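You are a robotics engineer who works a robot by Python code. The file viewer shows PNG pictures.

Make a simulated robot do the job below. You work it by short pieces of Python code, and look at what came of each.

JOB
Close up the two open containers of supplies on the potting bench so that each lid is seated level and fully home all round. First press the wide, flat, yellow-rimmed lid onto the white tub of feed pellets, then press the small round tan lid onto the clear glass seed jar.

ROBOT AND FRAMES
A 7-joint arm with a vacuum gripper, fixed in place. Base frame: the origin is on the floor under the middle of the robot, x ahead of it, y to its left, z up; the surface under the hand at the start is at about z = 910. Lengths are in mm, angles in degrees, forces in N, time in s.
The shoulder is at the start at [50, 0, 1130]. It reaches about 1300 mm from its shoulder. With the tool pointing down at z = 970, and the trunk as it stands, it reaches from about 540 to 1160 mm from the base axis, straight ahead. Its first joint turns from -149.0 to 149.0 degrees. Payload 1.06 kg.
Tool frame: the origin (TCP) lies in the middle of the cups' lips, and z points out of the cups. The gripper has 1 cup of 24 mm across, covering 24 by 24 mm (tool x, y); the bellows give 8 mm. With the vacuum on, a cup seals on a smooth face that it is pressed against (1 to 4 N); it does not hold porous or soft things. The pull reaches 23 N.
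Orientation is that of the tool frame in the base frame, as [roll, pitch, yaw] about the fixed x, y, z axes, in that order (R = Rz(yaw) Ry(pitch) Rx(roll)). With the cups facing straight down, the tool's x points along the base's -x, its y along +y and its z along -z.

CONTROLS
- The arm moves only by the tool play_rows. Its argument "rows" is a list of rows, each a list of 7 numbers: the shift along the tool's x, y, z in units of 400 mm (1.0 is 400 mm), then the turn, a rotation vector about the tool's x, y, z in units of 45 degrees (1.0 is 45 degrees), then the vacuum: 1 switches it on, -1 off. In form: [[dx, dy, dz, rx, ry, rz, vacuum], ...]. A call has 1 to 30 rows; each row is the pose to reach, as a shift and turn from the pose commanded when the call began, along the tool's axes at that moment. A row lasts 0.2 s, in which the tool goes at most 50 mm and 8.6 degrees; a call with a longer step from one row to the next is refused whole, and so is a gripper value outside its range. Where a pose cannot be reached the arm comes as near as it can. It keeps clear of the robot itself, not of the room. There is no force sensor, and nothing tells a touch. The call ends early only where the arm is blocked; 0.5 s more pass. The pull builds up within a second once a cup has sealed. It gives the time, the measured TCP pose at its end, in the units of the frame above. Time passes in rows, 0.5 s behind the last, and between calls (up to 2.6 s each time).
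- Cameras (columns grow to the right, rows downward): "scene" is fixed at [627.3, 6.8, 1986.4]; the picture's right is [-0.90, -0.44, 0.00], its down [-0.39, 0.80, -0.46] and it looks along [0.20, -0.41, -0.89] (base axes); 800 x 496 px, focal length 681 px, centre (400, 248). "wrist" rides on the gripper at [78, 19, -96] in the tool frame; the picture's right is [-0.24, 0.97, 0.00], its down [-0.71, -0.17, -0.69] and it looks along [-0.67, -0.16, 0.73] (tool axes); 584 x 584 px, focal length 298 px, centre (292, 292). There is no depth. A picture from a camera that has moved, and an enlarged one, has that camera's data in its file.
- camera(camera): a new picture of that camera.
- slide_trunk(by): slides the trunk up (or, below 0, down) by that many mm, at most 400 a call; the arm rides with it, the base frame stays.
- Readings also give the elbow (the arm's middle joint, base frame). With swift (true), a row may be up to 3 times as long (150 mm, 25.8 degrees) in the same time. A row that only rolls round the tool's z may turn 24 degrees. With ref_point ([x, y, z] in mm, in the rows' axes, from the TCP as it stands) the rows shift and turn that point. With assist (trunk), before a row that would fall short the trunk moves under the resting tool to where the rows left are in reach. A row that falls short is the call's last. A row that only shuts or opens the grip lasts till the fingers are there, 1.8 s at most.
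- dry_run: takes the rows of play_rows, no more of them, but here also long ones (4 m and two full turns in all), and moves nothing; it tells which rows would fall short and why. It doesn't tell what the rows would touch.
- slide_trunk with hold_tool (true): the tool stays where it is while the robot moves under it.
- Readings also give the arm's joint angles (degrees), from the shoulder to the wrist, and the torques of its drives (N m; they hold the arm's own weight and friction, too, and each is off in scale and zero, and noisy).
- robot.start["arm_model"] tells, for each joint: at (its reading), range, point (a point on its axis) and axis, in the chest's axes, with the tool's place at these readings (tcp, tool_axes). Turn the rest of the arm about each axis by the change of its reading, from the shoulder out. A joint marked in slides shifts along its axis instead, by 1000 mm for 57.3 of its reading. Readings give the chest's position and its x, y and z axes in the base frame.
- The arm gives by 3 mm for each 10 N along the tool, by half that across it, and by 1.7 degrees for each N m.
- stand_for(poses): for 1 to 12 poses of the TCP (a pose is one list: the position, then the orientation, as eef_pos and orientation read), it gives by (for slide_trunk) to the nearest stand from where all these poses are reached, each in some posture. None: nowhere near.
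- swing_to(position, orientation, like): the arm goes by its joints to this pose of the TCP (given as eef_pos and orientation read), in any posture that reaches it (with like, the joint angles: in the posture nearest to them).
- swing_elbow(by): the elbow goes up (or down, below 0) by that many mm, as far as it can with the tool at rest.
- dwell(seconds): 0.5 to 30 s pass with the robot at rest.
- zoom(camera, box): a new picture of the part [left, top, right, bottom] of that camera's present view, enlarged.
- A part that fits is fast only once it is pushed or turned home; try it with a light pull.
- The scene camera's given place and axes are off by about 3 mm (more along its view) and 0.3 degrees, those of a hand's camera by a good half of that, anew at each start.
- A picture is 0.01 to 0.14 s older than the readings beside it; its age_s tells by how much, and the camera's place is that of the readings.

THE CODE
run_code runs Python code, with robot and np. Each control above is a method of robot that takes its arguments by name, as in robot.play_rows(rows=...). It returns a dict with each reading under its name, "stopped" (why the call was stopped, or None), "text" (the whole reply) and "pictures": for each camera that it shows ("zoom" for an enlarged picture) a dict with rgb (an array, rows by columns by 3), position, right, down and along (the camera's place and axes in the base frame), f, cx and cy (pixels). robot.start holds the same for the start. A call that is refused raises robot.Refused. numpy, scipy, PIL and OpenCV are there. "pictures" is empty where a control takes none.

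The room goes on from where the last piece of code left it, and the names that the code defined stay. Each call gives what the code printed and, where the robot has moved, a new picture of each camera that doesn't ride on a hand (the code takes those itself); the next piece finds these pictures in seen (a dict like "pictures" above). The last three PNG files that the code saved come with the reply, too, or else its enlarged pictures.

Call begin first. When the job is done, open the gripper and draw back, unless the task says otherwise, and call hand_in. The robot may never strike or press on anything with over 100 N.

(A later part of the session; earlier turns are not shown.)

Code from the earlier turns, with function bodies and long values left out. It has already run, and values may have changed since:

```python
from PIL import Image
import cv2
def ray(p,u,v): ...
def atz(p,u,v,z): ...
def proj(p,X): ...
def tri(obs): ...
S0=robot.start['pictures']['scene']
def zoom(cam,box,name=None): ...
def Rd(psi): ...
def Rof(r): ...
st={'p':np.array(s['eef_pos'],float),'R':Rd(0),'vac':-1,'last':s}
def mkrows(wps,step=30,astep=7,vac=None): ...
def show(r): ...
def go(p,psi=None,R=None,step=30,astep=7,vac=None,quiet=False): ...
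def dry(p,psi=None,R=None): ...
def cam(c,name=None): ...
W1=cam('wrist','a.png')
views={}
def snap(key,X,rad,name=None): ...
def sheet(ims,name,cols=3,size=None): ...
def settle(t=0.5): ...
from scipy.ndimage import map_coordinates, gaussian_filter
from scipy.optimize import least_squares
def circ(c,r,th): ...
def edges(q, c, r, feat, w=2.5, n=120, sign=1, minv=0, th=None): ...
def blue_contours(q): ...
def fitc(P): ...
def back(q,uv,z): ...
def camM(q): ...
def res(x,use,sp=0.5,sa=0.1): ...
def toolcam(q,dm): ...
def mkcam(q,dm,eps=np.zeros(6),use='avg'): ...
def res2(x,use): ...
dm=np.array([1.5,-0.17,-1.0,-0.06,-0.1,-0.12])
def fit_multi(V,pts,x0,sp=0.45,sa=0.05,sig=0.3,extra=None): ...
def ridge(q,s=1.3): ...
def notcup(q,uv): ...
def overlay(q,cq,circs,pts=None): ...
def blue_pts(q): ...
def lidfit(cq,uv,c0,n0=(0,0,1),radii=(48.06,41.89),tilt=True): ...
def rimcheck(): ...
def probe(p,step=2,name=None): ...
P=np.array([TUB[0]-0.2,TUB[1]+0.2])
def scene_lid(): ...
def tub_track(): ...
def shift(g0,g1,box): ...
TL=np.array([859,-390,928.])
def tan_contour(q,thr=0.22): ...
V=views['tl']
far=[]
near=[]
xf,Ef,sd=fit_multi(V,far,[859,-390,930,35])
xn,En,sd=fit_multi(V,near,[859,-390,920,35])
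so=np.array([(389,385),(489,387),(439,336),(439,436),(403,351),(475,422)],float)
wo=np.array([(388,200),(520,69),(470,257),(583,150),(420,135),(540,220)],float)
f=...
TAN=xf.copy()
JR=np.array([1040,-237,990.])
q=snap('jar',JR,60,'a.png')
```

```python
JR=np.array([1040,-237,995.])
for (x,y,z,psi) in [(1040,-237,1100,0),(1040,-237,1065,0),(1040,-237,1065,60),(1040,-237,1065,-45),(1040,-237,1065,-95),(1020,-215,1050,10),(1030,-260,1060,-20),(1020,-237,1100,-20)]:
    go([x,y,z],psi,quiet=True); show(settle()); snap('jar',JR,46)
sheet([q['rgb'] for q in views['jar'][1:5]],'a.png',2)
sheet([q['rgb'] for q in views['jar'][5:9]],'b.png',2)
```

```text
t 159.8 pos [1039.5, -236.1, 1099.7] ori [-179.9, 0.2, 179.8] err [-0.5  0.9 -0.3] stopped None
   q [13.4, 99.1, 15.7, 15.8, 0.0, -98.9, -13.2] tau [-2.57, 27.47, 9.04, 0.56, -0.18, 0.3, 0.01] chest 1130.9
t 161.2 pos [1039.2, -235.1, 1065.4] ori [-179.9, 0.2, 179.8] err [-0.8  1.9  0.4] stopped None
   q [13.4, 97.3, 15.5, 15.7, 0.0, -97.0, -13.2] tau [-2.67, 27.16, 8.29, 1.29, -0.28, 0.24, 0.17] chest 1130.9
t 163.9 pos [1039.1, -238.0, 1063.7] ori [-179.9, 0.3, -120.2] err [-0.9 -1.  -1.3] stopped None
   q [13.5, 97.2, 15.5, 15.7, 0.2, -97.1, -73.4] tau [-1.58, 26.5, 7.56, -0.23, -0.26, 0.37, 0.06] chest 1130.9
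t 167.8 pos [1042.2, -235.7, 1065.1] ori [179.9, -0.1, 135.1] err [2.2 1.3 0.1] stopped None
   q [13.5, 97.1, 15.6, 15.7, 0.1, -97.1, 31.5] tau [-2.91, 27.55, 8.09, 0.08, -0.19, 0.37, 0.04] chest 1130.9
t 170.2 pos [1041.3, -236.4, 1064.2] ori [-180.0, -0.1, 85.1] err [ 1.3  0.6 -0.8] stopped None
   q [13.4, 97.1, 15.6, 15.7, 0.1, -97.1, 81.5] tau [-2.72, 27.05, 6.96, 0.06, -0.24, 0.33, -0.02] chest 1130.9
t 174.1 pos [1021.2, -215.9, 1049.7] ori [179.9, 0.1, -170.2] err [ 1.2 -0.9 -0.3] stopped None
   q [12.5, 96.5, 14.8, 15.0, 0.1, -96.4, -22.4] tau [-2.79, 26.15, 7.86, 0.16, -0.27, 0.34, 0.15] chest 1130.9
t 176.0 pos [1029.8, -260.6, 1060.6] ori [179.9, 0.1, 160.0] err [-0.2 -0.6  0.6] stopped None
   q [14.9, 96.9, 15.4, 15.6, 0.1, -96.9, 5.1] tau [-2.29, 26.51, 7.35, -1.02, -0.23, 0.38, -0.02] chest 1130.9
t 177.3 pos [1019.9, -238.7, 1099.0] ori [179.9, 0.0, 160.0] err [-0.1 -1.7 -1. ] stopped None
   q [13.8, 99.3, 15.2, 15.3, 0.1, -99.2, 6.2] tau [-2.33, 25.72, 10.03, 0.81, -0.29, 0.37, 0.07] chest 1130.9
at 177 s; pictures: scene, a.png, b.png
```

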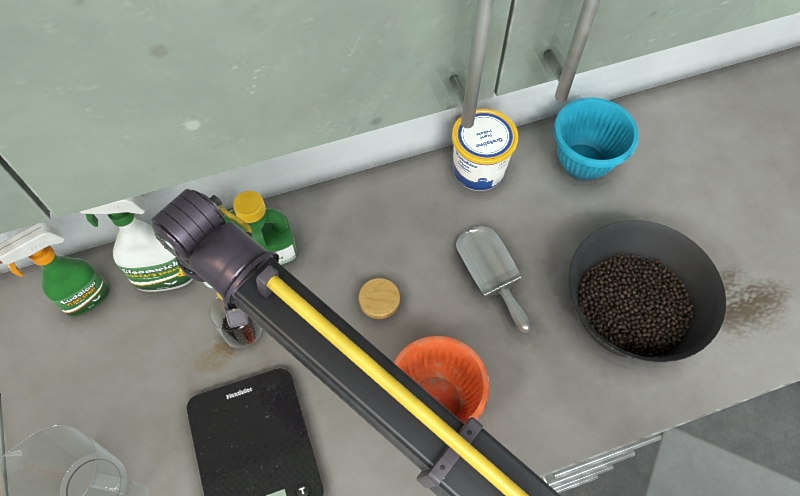

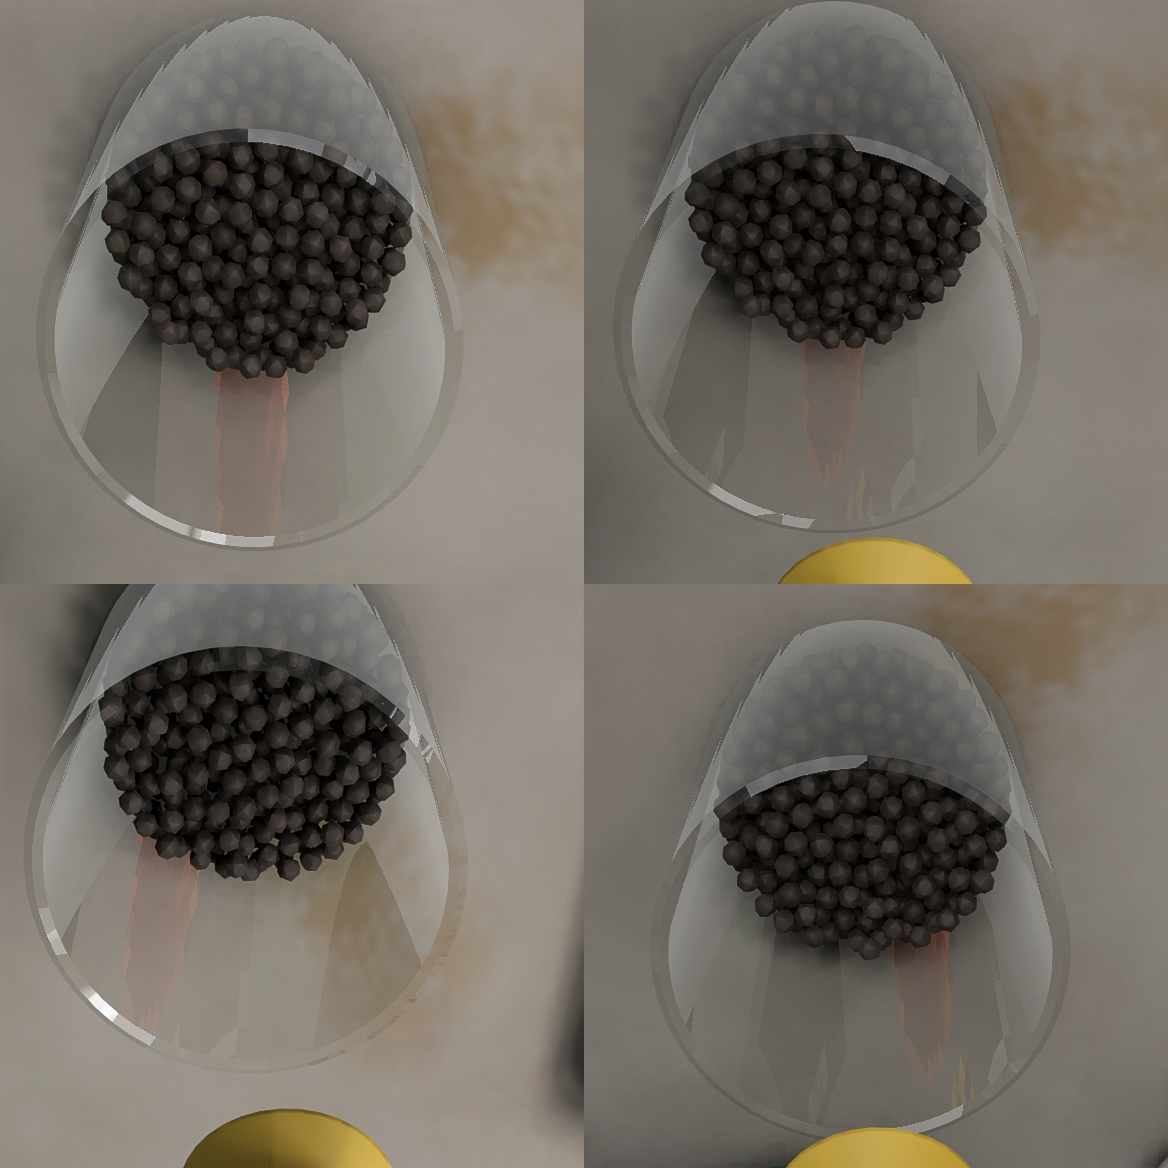

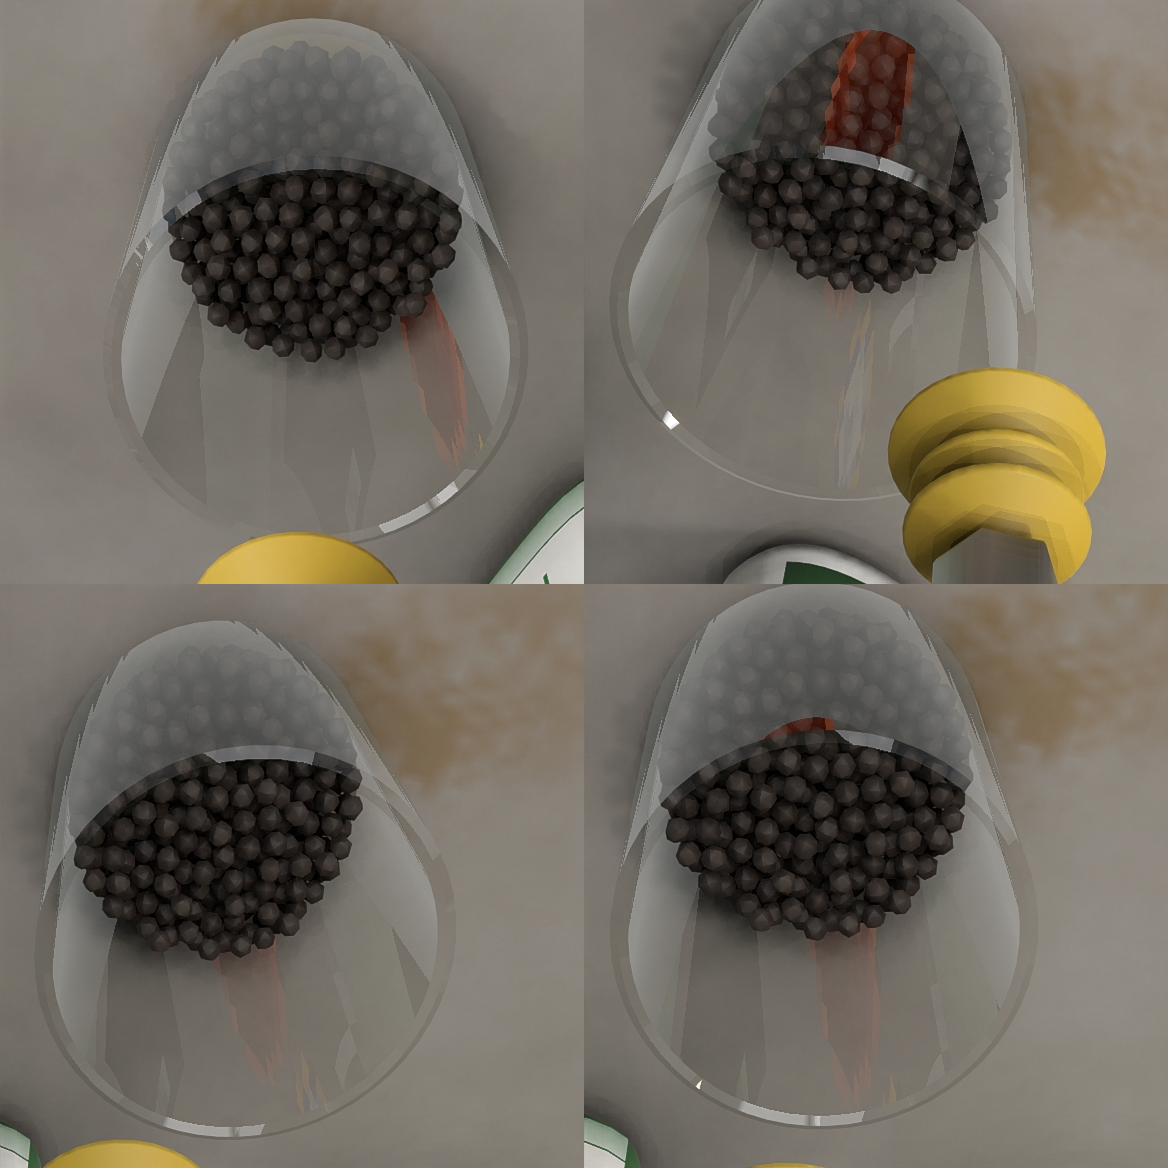

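```python
V=views['jar'][1:9]
man=[[(36,335),(464,345),(248,128),(250,550),(107,180),(410,205)],
[(29,325),(456,330),(255,134),(250,533),(105,180)],
[(24,276),(468,284),(240,62),(245,489),(101,111)],
[(66,365),(487,368),(280,171),(131,222),(426,230)],
[(103,355),(528,355),(320,155),(385,533)],
[(26,305),(260,147),(255,499),(452,340)],
[(35,380),(456,335),(255,161),(230,554),(360,184)],
[(26,340),(454,340),(250,145),(235,545)]]
pts=[np.array(m,float) for m in man]
x,E,sd=fit_multi(V,pts,[1040,-237,995,33],sig=1);print(x,sd)
def aedges(q,cq,c,r,w,n=144,minv=0.05,th=None,s=1.0):
    g=gaussian_filter(q['rgb'].astype(float).mean(2),s)
    th=np.linspace(0,2*np.pi,n,endpoint=False) if th is None else th;rs=np.linspace(r-w,r+w,41);out=[]
    for t in th:
        prof=0
        for dt in np.radians([-1,-.5,0,.5,1]):
            uv=proj(cq,np.c_[c[0]+rs*np.cos(t+dt),c[1]+rs*np.sin(t+dt),np.full(len(rs),c[2])])
            prof=prof+map_coordinates(g,[uv[:,1]-.5,uv[:,0]-.5],order=3,prefilter=False,mode='nearest')/5
        gr=np.abs(np.gradient(prof,rs));i=gr.argmax()
        if i<2 or i>38 or gr[i]<8: continue
        u=proj(cq,[c[0]+rs[i]*np.cos(t),c[1]+rs[i]*np.sin(t),c[2]])[0]
        if 2<u[0]<g.shape[1]-2 and 2<u[1]<g.shape[0]-2: out.append(u)
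    return np.array(out)
for w in (0.9,0.6):
    pts=[notcup(q,aedges(q,mkcam(q,dm,e),x[:3],x[3],w)) for q,e in zip(V,E)]
    x,E,sd=fit_multi(V,pts,x);print(x,sd,[len(p) for p in pts])
JAR=x.copy()
for q,p in zip(V,pts): print(np.round(fitc(back(mkcam(q,dm),p,x[2])),2))
sheet([overlay(q,mkcam(q,dm,e),[x,np.r_[x[:3],x[3]-2.2]],p) for q,e,p in list(zip(V,E,pts))[0:6]],'a.png',3)
```

```text
[1041.81 -244.77  993.61   34.92] [0.47 0.34 0.96 0.24]
[1041.68 -244.72  994.16   34.85] [0.24 0.19 0.51 0.1 ] [132, 113, 114, 126, 113, 102, 137, 136]
[1041.76 -244.78  994.05   34.9 ] [0.24 0.19 0.51 0.1 ] [125, 123, 123, 113, 101, 96, 119, 127]
[1041.93 -244.37   34.89    0.06]
[1041.42 -244.8    34.78    0.06]
[1041.48 -245.2    34.85    0.07]
[1042.4  -244.61   35.01    0.08]
[1041.2  -244.54   35.      0.07]
[1042.06 -245.49   34.74    0.21]
[1042.02 -244.35   34.98    0.13]
[1040.91 -244.95   34.82    0.24]
at 177 s; pictures: a.png
```

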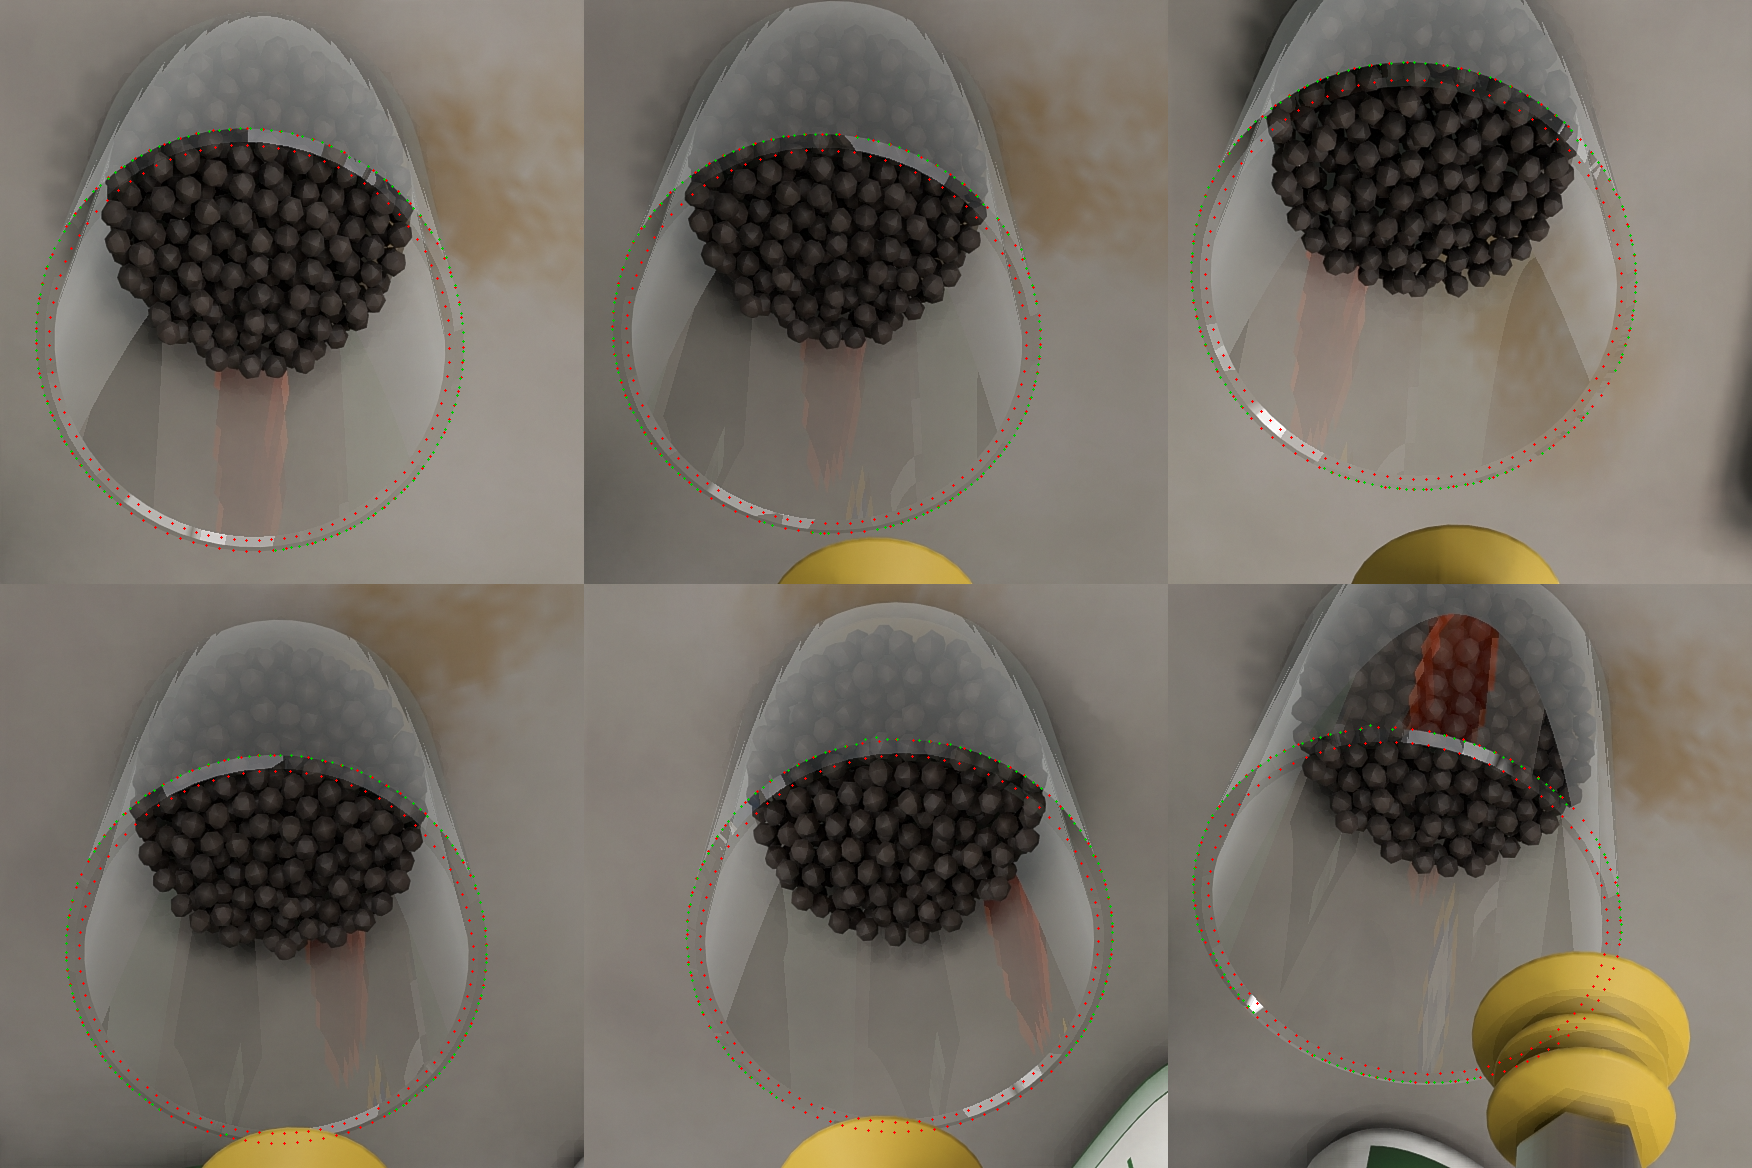

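```python
go([960,-290,1100],20,quiet=True)
go([TAN[0],TAN[1],1060],45,quiet=True)
go([TAN[0],TAN[1],955],45,step=15);show(settle())
def tanfit(cq,q,c0,down=-1,thr=0.17):
    # silhouette: top circle (far side), bottom circle (near side); down = sign of 'down' in this frame
    c=tan_contour(q,thr)[::4].astype(float)
    def rs(x):
        a=np.linalg.norm(back(cq,c,x[2])[:,:2]-x[:2],axis=1)-34.75
        b=np.linalg.norm(back(cq,c,x[2]+down*13.0)[:,:2]-x[:2],axis=1)-34.68
        return np.minimum(a,b)
    f=least_squares(rs,c0,loss='cauchy',f_scale=1.0);f=least_squares(rs,f.x,loss='cauchy',f_scale=0.15)
    return f.x,round(float(np.mean(np.abs(f.fun)<0.3)),2)
q=snap('tn',[TAN[0],TAN[1],930],46,'a.png')
print(tanfit(toolcam(q,dm),q,[0,0,20],1),tanfit(mkcam(q,dm),q,TAN[:3]))
Image.fromarray(q['full']['rgb']).save('b.png')
```

```text
t 182.4 pos [855.3, -388.6, 954.4] ori [180.0, 0.1, -135.0] err [-0.33  0.76 -0.6 ] stopped None
   q [25.8, 91.1, 11.8, 11.9, 0.1, -91.1, -70.8] tau [-2.61, 23.42, 3.98, -2.89, -0.24, 0.3, 0.16] chest 1130.9
t 182.9 pos [855.4, -388.6, 954.2] ori [180.0, 0.1, -135.0] err [-0.23  0.76 -0.8 ] stopped None
   q [25.8, 91.1, 11.8, 11.9, 0.1, -91.1, -70.8] tau [-2.64, 22.9, 3.94, -2.17, -0.26, 0.36, 0.08] chest 1130.9
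(array([-0.46, -0.01, 20.15]), 0.71) (array([ 855.83, -389.32,  934.23]), 0.71)
at 183 s; pictures: scene, a.png, b.png
```

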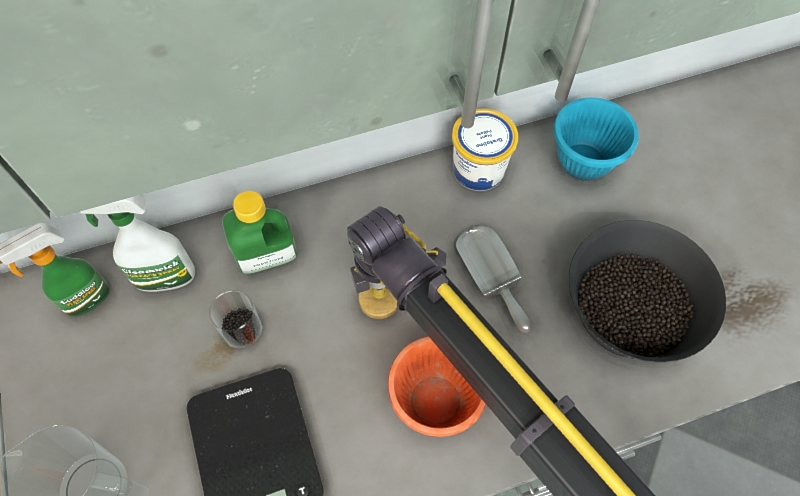

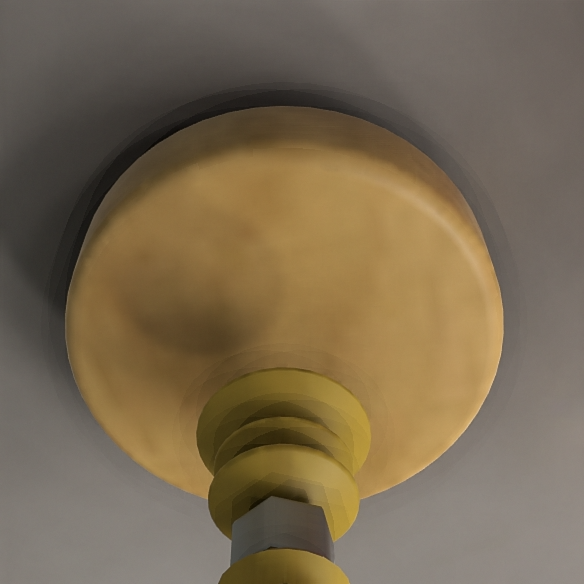

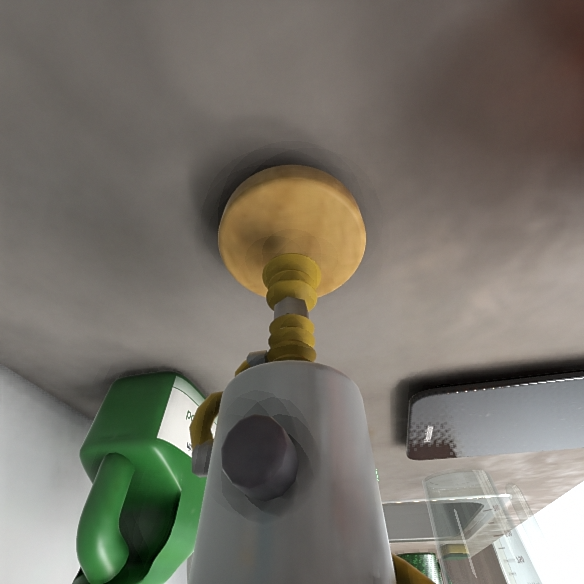

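```python
PT=np.array([855.8,-389.3])
go([*PT,939],step=5,quiet=True)
go([*PT,932.5],step=2,vac=1)
show(settle(1.2))
q=snap('tn',[*PT,930],46,'a.png');print(tanfit(toolcam(q,dm),q,[0,0,1],1),tanfit(mkcam(q,dm),q,TAN[:3]))
go([*PT,975],step=6);show(settle(1.0))
q=snap('tn',[*PT,970],46,'b.png');print(tanfit(toolcam(q,dm),q,[0,0,1],1))
zoom('scene',[320,250,440,330],'c.png')
```

```text
t 185.0 pos [856.0, -387.6, 935.5] ori [-179.9, 0.0, -135.0] err [0.2 1.7 3. ] stopped None
   q [25.7, 89.8, 11.8, 11.9, 0.0, -89.8, -70.7] tau [-3.73, -0.33, 4.31, -1.98, -0.08, 0.59, 0.16] chest 1130.0
t 186.2 pos [855.9, -387.9, 933.7] ori [179.9, -0.1, -135.1] err [0.1 1.4 1.2] stopped None
   q [25.7, 89.8, 11.8, 11.9, 0.0, -89.8, -70.7] tau [-3.52, 2.15, 4.63, -1.97, -0.09, 0.58, 0.17] chest 1129.8
(array([ 0.82, -0.46, -0.03]), 0.63) (array([ 855.5 , -389.89,  933.39]), 0.63)
t 188.2 pos [855.3, -388.0, 974.2] ori [179.9, 0.1, -135.0] err [-0.5  1.3 -0.8] stopped None
   q [25.7, 92.4, 11.8, 11.9, 0.1, -92.4, -70.7] tau [-2.65, 5.14, 4.06, -3.86, -0.2, 0.31, 0.11] chest 1129.2
t 189.2 pos [855.3, -388.0, 974.2] ori [179.9, 0.1, -135.0] err [-0.5  1.3 -0.8] stopped None
   q [25.7, 92.4, 11.8, 11.9, 0.1, -92.4, -70.7] tau [-1.99, 5.14, 3.23, -2.78, -0.2, 0.44, 0.11] chest 1129.2
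(array([ 0.45, -0.44,  0.49]), 0.71)
at 189 s; pictures: scene, a.png, b.png, c.png
```

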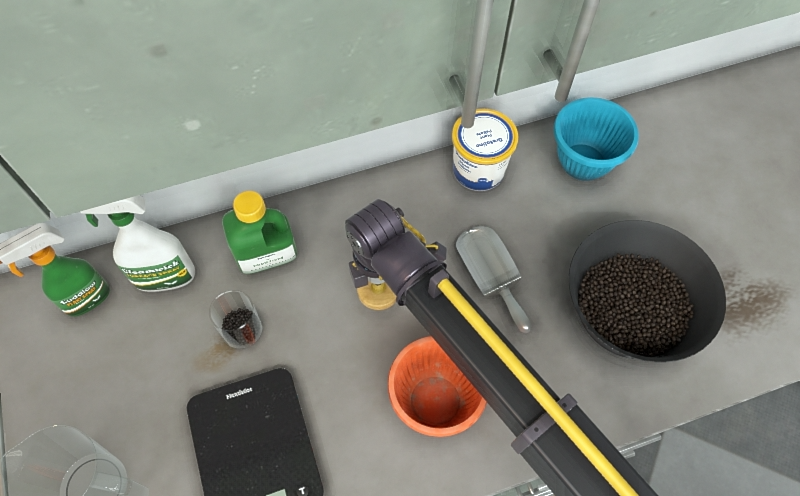

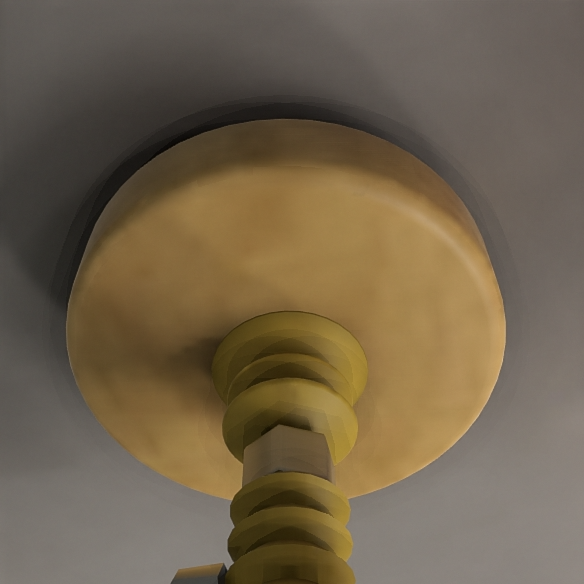

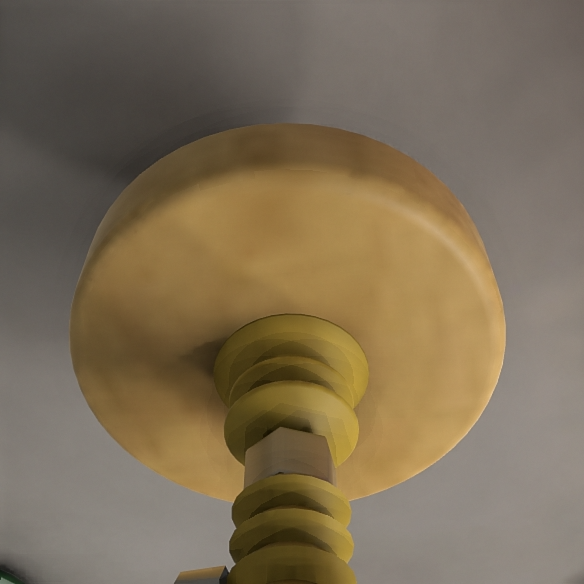

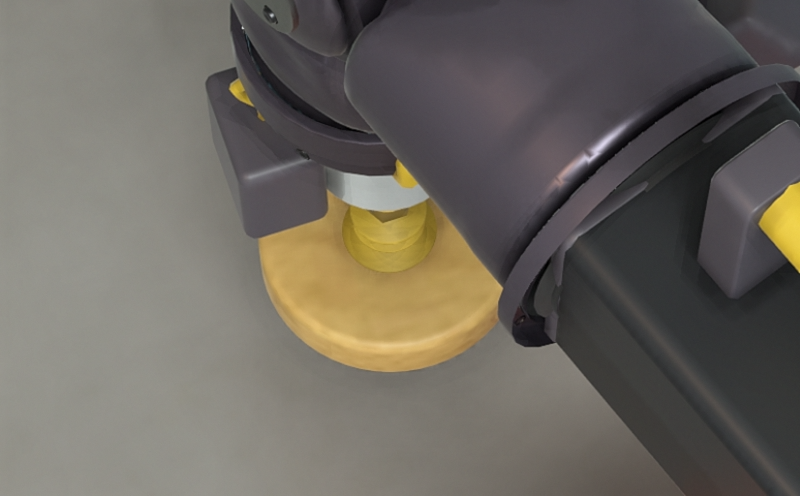

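```python
go([*PT,1080],step=20,quiet=True)
off=(Rd(45)@np.array([0.4,-0.45,0]))[:2];PJ=JAR[:2]-off;print(PJ)
go([980,-255,1080],step=25,quiet=True)
go([*PJ,1080],step=20,quiet=True)
go([*PJ,1060],step=8);show(settle())
def jarcheck(name='a.png'):
    q=snap('jh',[JAR[0],JAR[1],(JAR[2]+st['p'][2])/2+5],50)
    cq=mkcam(q,dm)
    a0=np.degrees(np.arctan2(*(cq['position'][:2]-JAR[:2])[::-1]))
    th=np.radians(np.linspace(a0-75,a0+75,100))
    uv=aedges(q,cq,JAR[:3],JAR[3],1.3,th=th)
    im=q['rgb'].astype(float);m=cv2.dilate((((im[...,0]-im[...,2])/(im[...,0]+im[...,2]+1)>0.25)&(im[...,0]>80)).astype(np.uint8),np.ones((9,9),np.uint8))
    uv=uv[m[uv[:,1].astype(int),uv[:,0].astype(int)]==0]
    Pp=back(cq,uv,JAR[2])
    f=least_squares(lambda x:np.linalg.norm(Pp[:,:2]-x,axis=1)-JAR[3],JAR[:2],loss='cauchy',f_scale=0.15)
    q2=snap('jh',st['p']-[0,0,5],46);c2=mkcam(q2,dm)
    L,ok=tanfit(c2,q2,st['p']-[0,0,2],thr=0.2);Lt,_=tanfit(toolcam(q2,dm),q2,[0,0,2],1,thr=0.2)
    sheet([overlay(q,cq,[],uv),overlay(q2,c2,[np.r_[L,34.75],np.r_[L-[0,0,13],34.68]])],name,2)
    print('rim',f.x,len(uv),round(np.median(np.abs(f.fun)),2),'lid',L,ok,'tool',Lt,'rim-lid',f.x-L[:2])
jarcheck()
```

```text
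[1041.73 -244.18]
t 195.3 pos [1042.8, -244.9, 1059.7] ori [-180.0, 0.1, -135.0] err [ 1.07 -0.72 -0.3 ] stopped None
   q [13.9, 96.9, 15.7, 15.8, 0.1, -96.8, -58.8] tau [-2.57, 5.27, 5.02, -3.14, -0.14, 0.4, 0.06] chest 1129.2
t 195.8 pos [1042.8, -244.9, 1059.9] ori [-180.0, 0.1, -135.0] err [ 1.07 -0.72 -0.1 ] stopped None
   q [13.9, 96.9, 15.7, 15.8, 0.1, -96.8, -58.8] tau [-2.72, 5.97, 5.46, -2.46, -0.18, 0.24, 0.01] chest 1129.2
rim [1041.64 -244.48] 92 0.02 lid [1042.75 -245.67 1058.79] 0.54 tool [ 0.36 -0.39  1.02] rim-lid [-1.11  1.19]
at 196 s; pictures: scene, a.png
```

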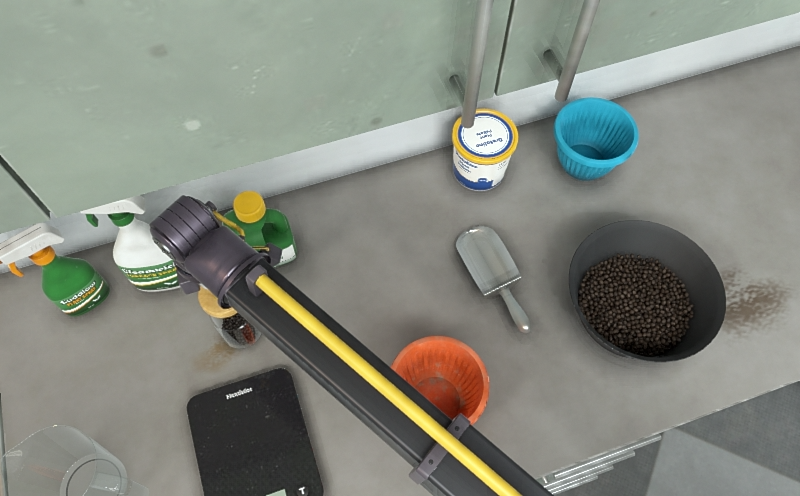

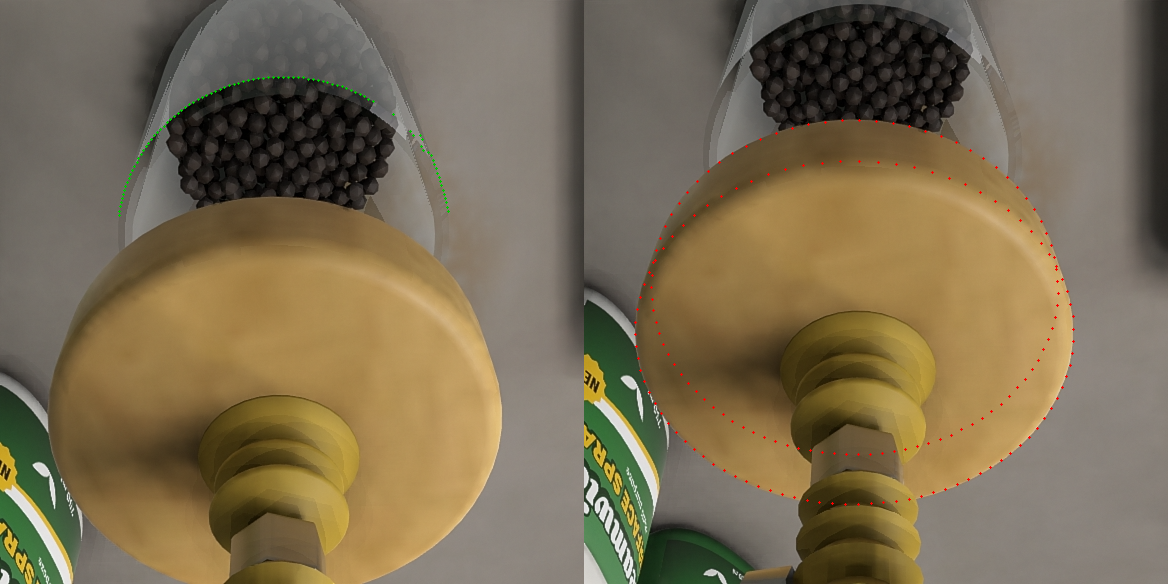

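```python
go([*PJ,1035],step=5);settle();jarcheck('a.png')
go([*PJ,1026],step=3);settle();jarcheck('b.png')
zoom('scene',[170,275,303,358],'c.png')
```

```text
t 197.1 pos [1042.6, -244.0, 1035.4] ori [-180.0, 0.1, -135.0] err [0.87 0.18 0.4 ] stopped None
   q [13.8, 95.5, 15.6, 15.7, 0.1, -95.5, -58.8] tau [-2.73, 5.32, 4.32, -3.25, -0.14, 0.41, 0.04] chest 1129.2
rim [1041.88 -244.69] 94 0.02 lid [1042.58 -244.74 1033.91] 0.51 tool [ 0.38 -0.37  1.12] rim-lid [-0.7   0.05]
t 198.5 pos [1040.7, -244.0, 1024.9] ori [-180.0, 0.1, -135.0] err [-1.03  0.18 -1.1 ] stopped None
   q [13.8, 94.9, 15.6, 15.7, 0.1, -94.9, -58.8] tau [-2.43, 6.02, 4.38, -2.98, -0.23, 0.55, 0.08] chest 1129.2
rim [1041.44 -244.8 ] 78 0.04 lid [1041.1  -245.28 1024.62] 0.49 tool [ 0.57 -0.37  1.01] rim-lid [0.33 0.48]
at 199 s; pictures: scene, a.png, b.png, c.png
```

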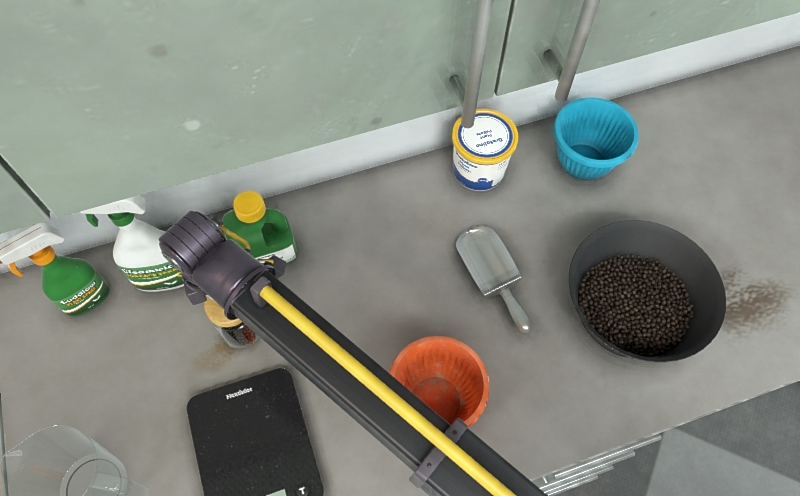

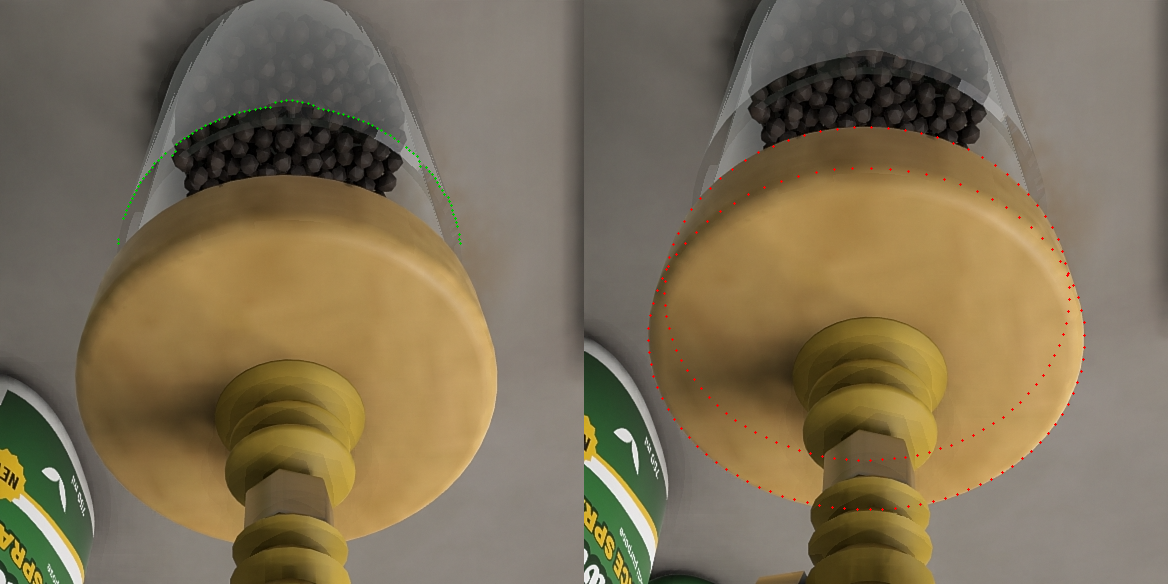

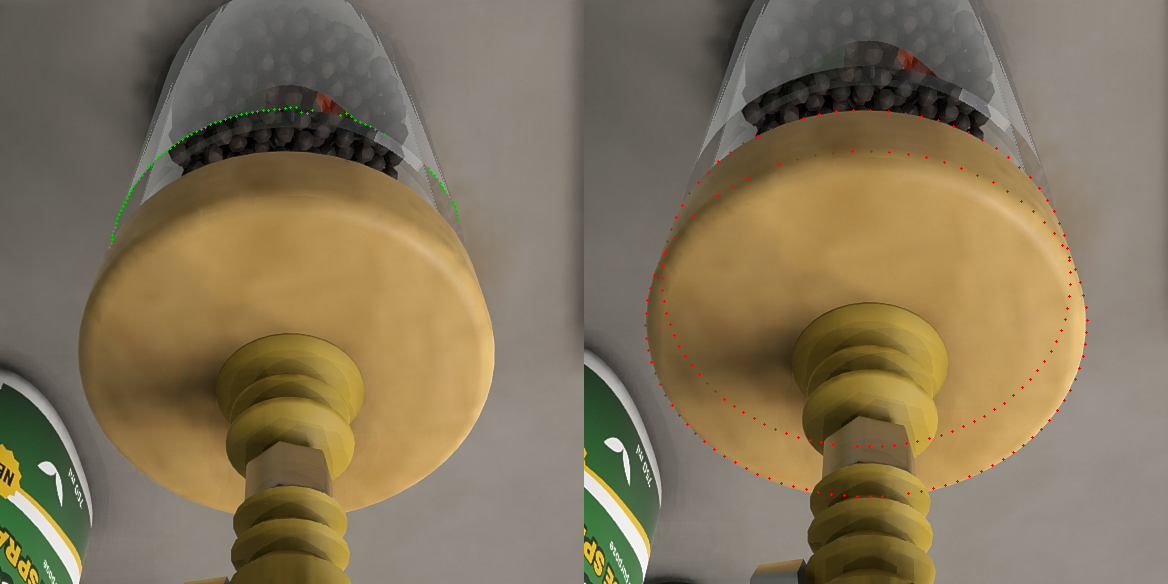

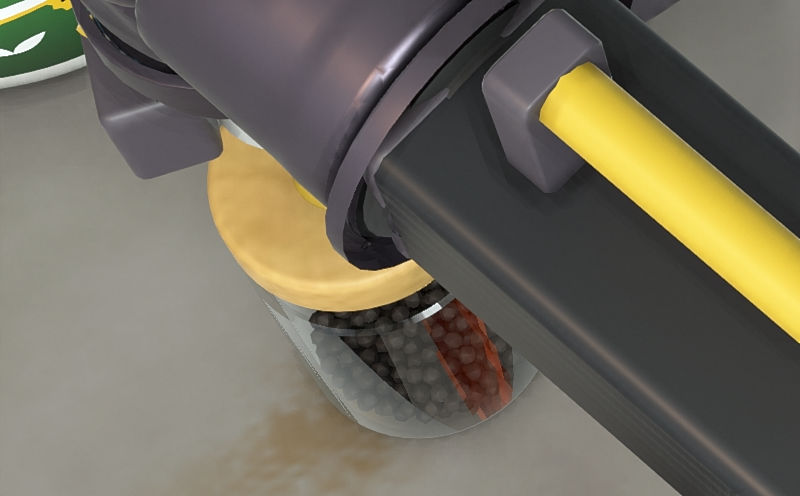

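```python
PJ=PJ+[0,0.3]
def probe2(p,step=1.5):
    go(p,step=step,quiet=True);r=settle()
    q=snap('jp',[st['p'][0],st['p'][1],r['eef_pos'][2]-8],48)
    Lt,ok=tanfit(toolcam(q,dm),q,[0,0,0],1,thr=0.2);Lb,_=tanfit(mkcam(q,dm,use='meas'),q,r['eef_pos'],thr=0.2)
    sq=zoom('scene',[170,275,303,358])
    print('cmd',st['p'],'pos',r['eef_pos'],r['orientation'],'tau',r['joint torques'][0:2],r['joint torques'][4:6],'| lid/tool',Lt,ok,'base',Lb)
    return r,q,sq
iw=[];isc=[]
for z in (1021,1018,1015,1012,1009,1007):
    r,q,sq=probe2([*PJ,z]);iw.append(q['rgb']);isc.append(sq['rgb'][100:460,170:570])
    if r['joint torques'][1]<0: break
sheet(iw,'a.png',3,(480,480));sheet(isc,'b.png',3)
```

```text
cmd [1041.73 -243.88 1021.  ] pos [1043.2, -243.8, 1021.5] [-180.0, 0.1, -135.0] tau [-2.48, 6.73] [-0.28, 0.35] | lid/tool [ 0.42 -0.38  1.2 ] 0.53 base [1043.13 -245.04 1019.73]
cmd [1041.73 -243.88 1018.  ] pos [1042.8, -244.4, 1018.9] [-180.0, 0.1, -135.0] tau [-2.11, 6.1] [-0.26, 0.41] | lid/tool [ 0.42 -0.39  1.21] 0.52 base [1042.89 -245.09 1017.82]
cmd [1041.73 -243.88 1015.  ] pos [1043.3, -243.5, 1015.6] [-180.0, 0.1, -135.0] tau [-2.23, 5.41] [-0.23, 0.32] | lid/tool [ 0.44 -0.4   1.24] 0.6 base [1043.04 -244.77 1014.28]
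cmd [1041.73 -243.88 1012.  ] pos [1042.0, -243.3, 1010.1] [-180.0, 0.1, -135.0] tau [-1.9, 5.89] [-0.2, 0.39] | lid/tool [ 0.39 -0.37  1.29] 0.65 base [1042.81 -244.07 1009.49]
cmd [1041.73 -243.88 1009.  ] pos [1041.8, -243.2, 1009.9] [-180.0, 0.1, -135.0] tau [-2.52, 2.98] [-0.13, 0.16] | lid/tool [ 0.39 -0.43  1.11] 0.56 base [1041.94 -244.51 1008.44]
cmd [1041.73 -243.88 1007.  ] pos [1041.1, -244.2, 1007.2] [-180.0, 0.1, -135.0] tau [-1.54, 0.34] [-0.38, 0.48] | lid/tool [ 0.39 -0.41  0.46] 0.6 base [1041.42 -245.29 1007.9 ]
at 206 s; pictures: scene, a.png, b.png
```

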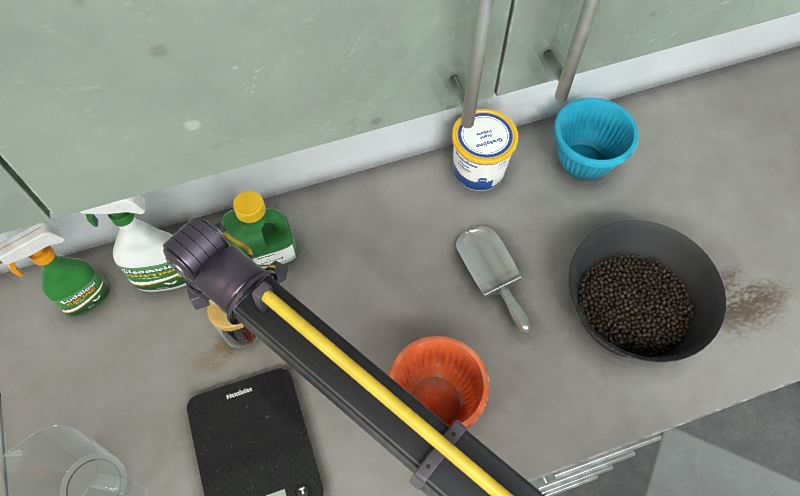

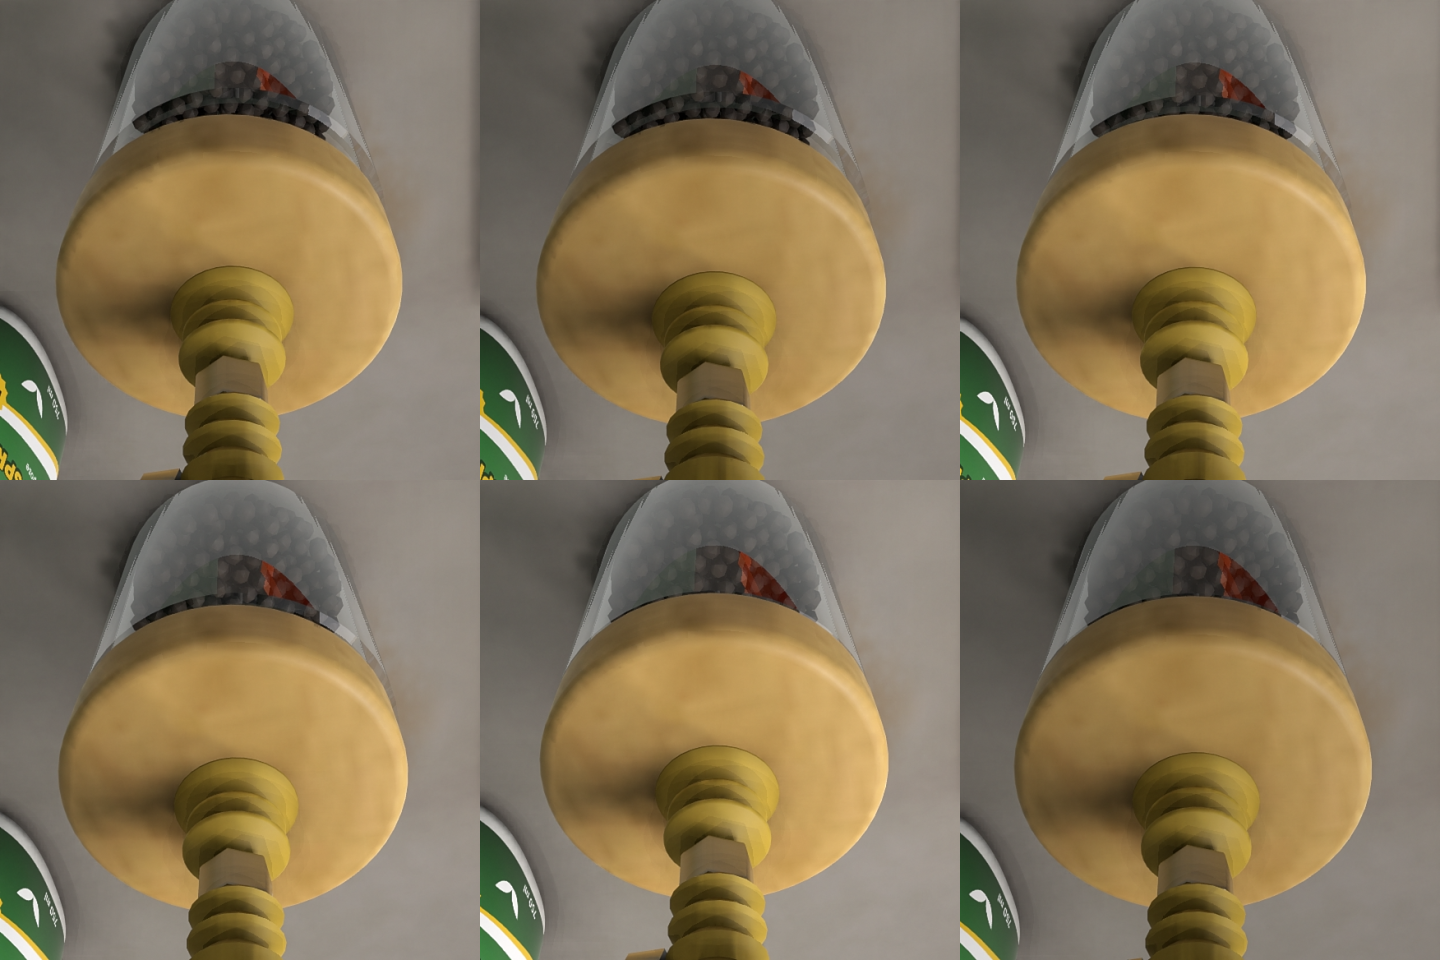

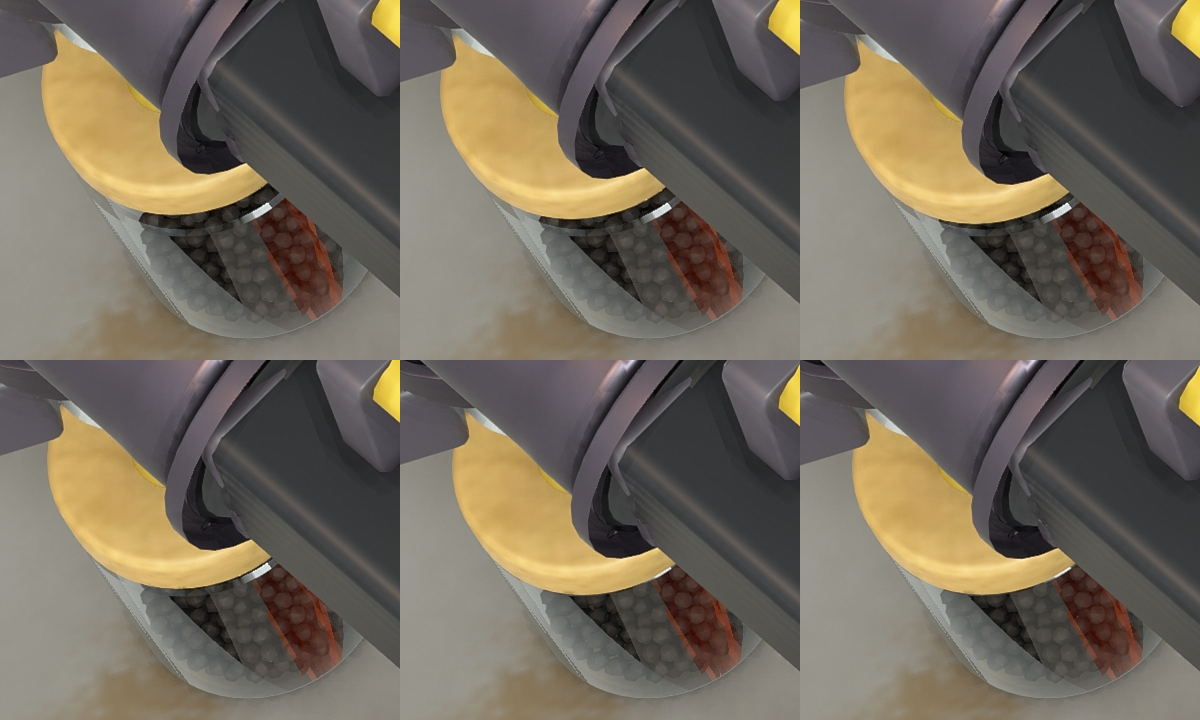

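```python
def tanedge(sq):
    im=sq['rgb'].astype(float);f=gaussian_filter(im[...,0]-im[...,2],0.7);out=[]
    for u in (280,330,380):
        col=f[280:380,u-2:u+3].mean(1);i=np.where((col[:-1]>45)&(col[1:]<=45))[0]
        out.append(280+i[0]+(col[i[0]]-45)/(col[i[0]]-col[i[0]+1]) if len(i) else np.nan)
    return np.array(out)
print(tanedge(sq))
iw=[];isc=[]
for z in (1003,999,995,991,988,985):
    r,q,sq=probe2([*PJ,z]);iw.append(q['rgb']);isc.append(sq['rgb'][100:460,170:570]);print('    edge',tanedge(sq),'F~',round((5.7-r['joint torques'][1])/0.9,1))
    if r['joint torques'][1]<-22: break
sheet(iw,'a.png',3,(480,480));sheet(isc,'b.png',3)
```

```text
[312.93 332.53 331.97]
cmd [1041.73 -243.88 1003.  ] pos [1040.3, -242.6, 1007.2] [-179.9, 0.1, -135.0] tau [-2.49, -4.22] [-0.12, -0.09] | lid/tool [ 0.37 -0.41 -0.93] 0.58 base [1041.4  -244.57 1008.17]
    edge [313.5 333.2 332.6] F~ 11.0
cmd [1041.73 -243.88  999.  ] pos [1041.6, -243.5, 1005.3] [-179.9, 0.1, -135.0] tau [-1.41, -6.79] [-0.4, 0.24] | lid/tool [ 0.39 -0.42 -2.8 ] 0.56 base [1041.48 -244.49 1008.  ]
    edge [313.15 332.87 332.36] F~ 13.9
cmd [1041.73 -243.88  995.  ] pos [1041.9, -243.2, 1001.8] [-179.9, 0.2, -135.0] tau [-1.95, -9.45] [-0.37, -0.05] | lid/tool [ 0.41 -0.43 -5.2 ] 0.57 base [1041.77 -244.11 1007.13]
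    edge [313.54 333.43 332.93] F~ 16.8
cmd [1041.73 -243.88  991.  ] pos [1041.3, -244.1, 1001.2] [-179.9, 0.3, -135.0] tau [-1.79, -12.04] [-0.22, -0.13] | lid/tool [ 0.42 -0.4  -7.31] 0.56 base [1041.8  -244.94 1008.39]
    edge [313.52 333.55 333.15] F~ 19.7
cmd [1041.73 -243.88  988.  ] pos [1041.3, -244.2, 1000.8] [-179.9, 0.3, -135.0] tau [-1.67, -16.64] [-0.47, 0.01] | lid/tool [ 0.42 -0.35 -7.67] 0.55 base [1041.73 -245.07 1008.33]
    edge [313.16 333.23 332.89] F~ 24.8
cmd [1041.73 -243.88  985.  ] pos [1041.3, -244.2, 1000.7] [-179.8, 0.3, -135.0] tau [-2.73, -20.41] [-0.23, 0.13] | lid/tool [ 0.42 -0.36 -7.79] 0.56 base [1041.3  -245.03 1008.82]
    edge [313.27 333.43 333.11] F~ 29.0
at 214 s; pictures: scene, a.png, b.png
```

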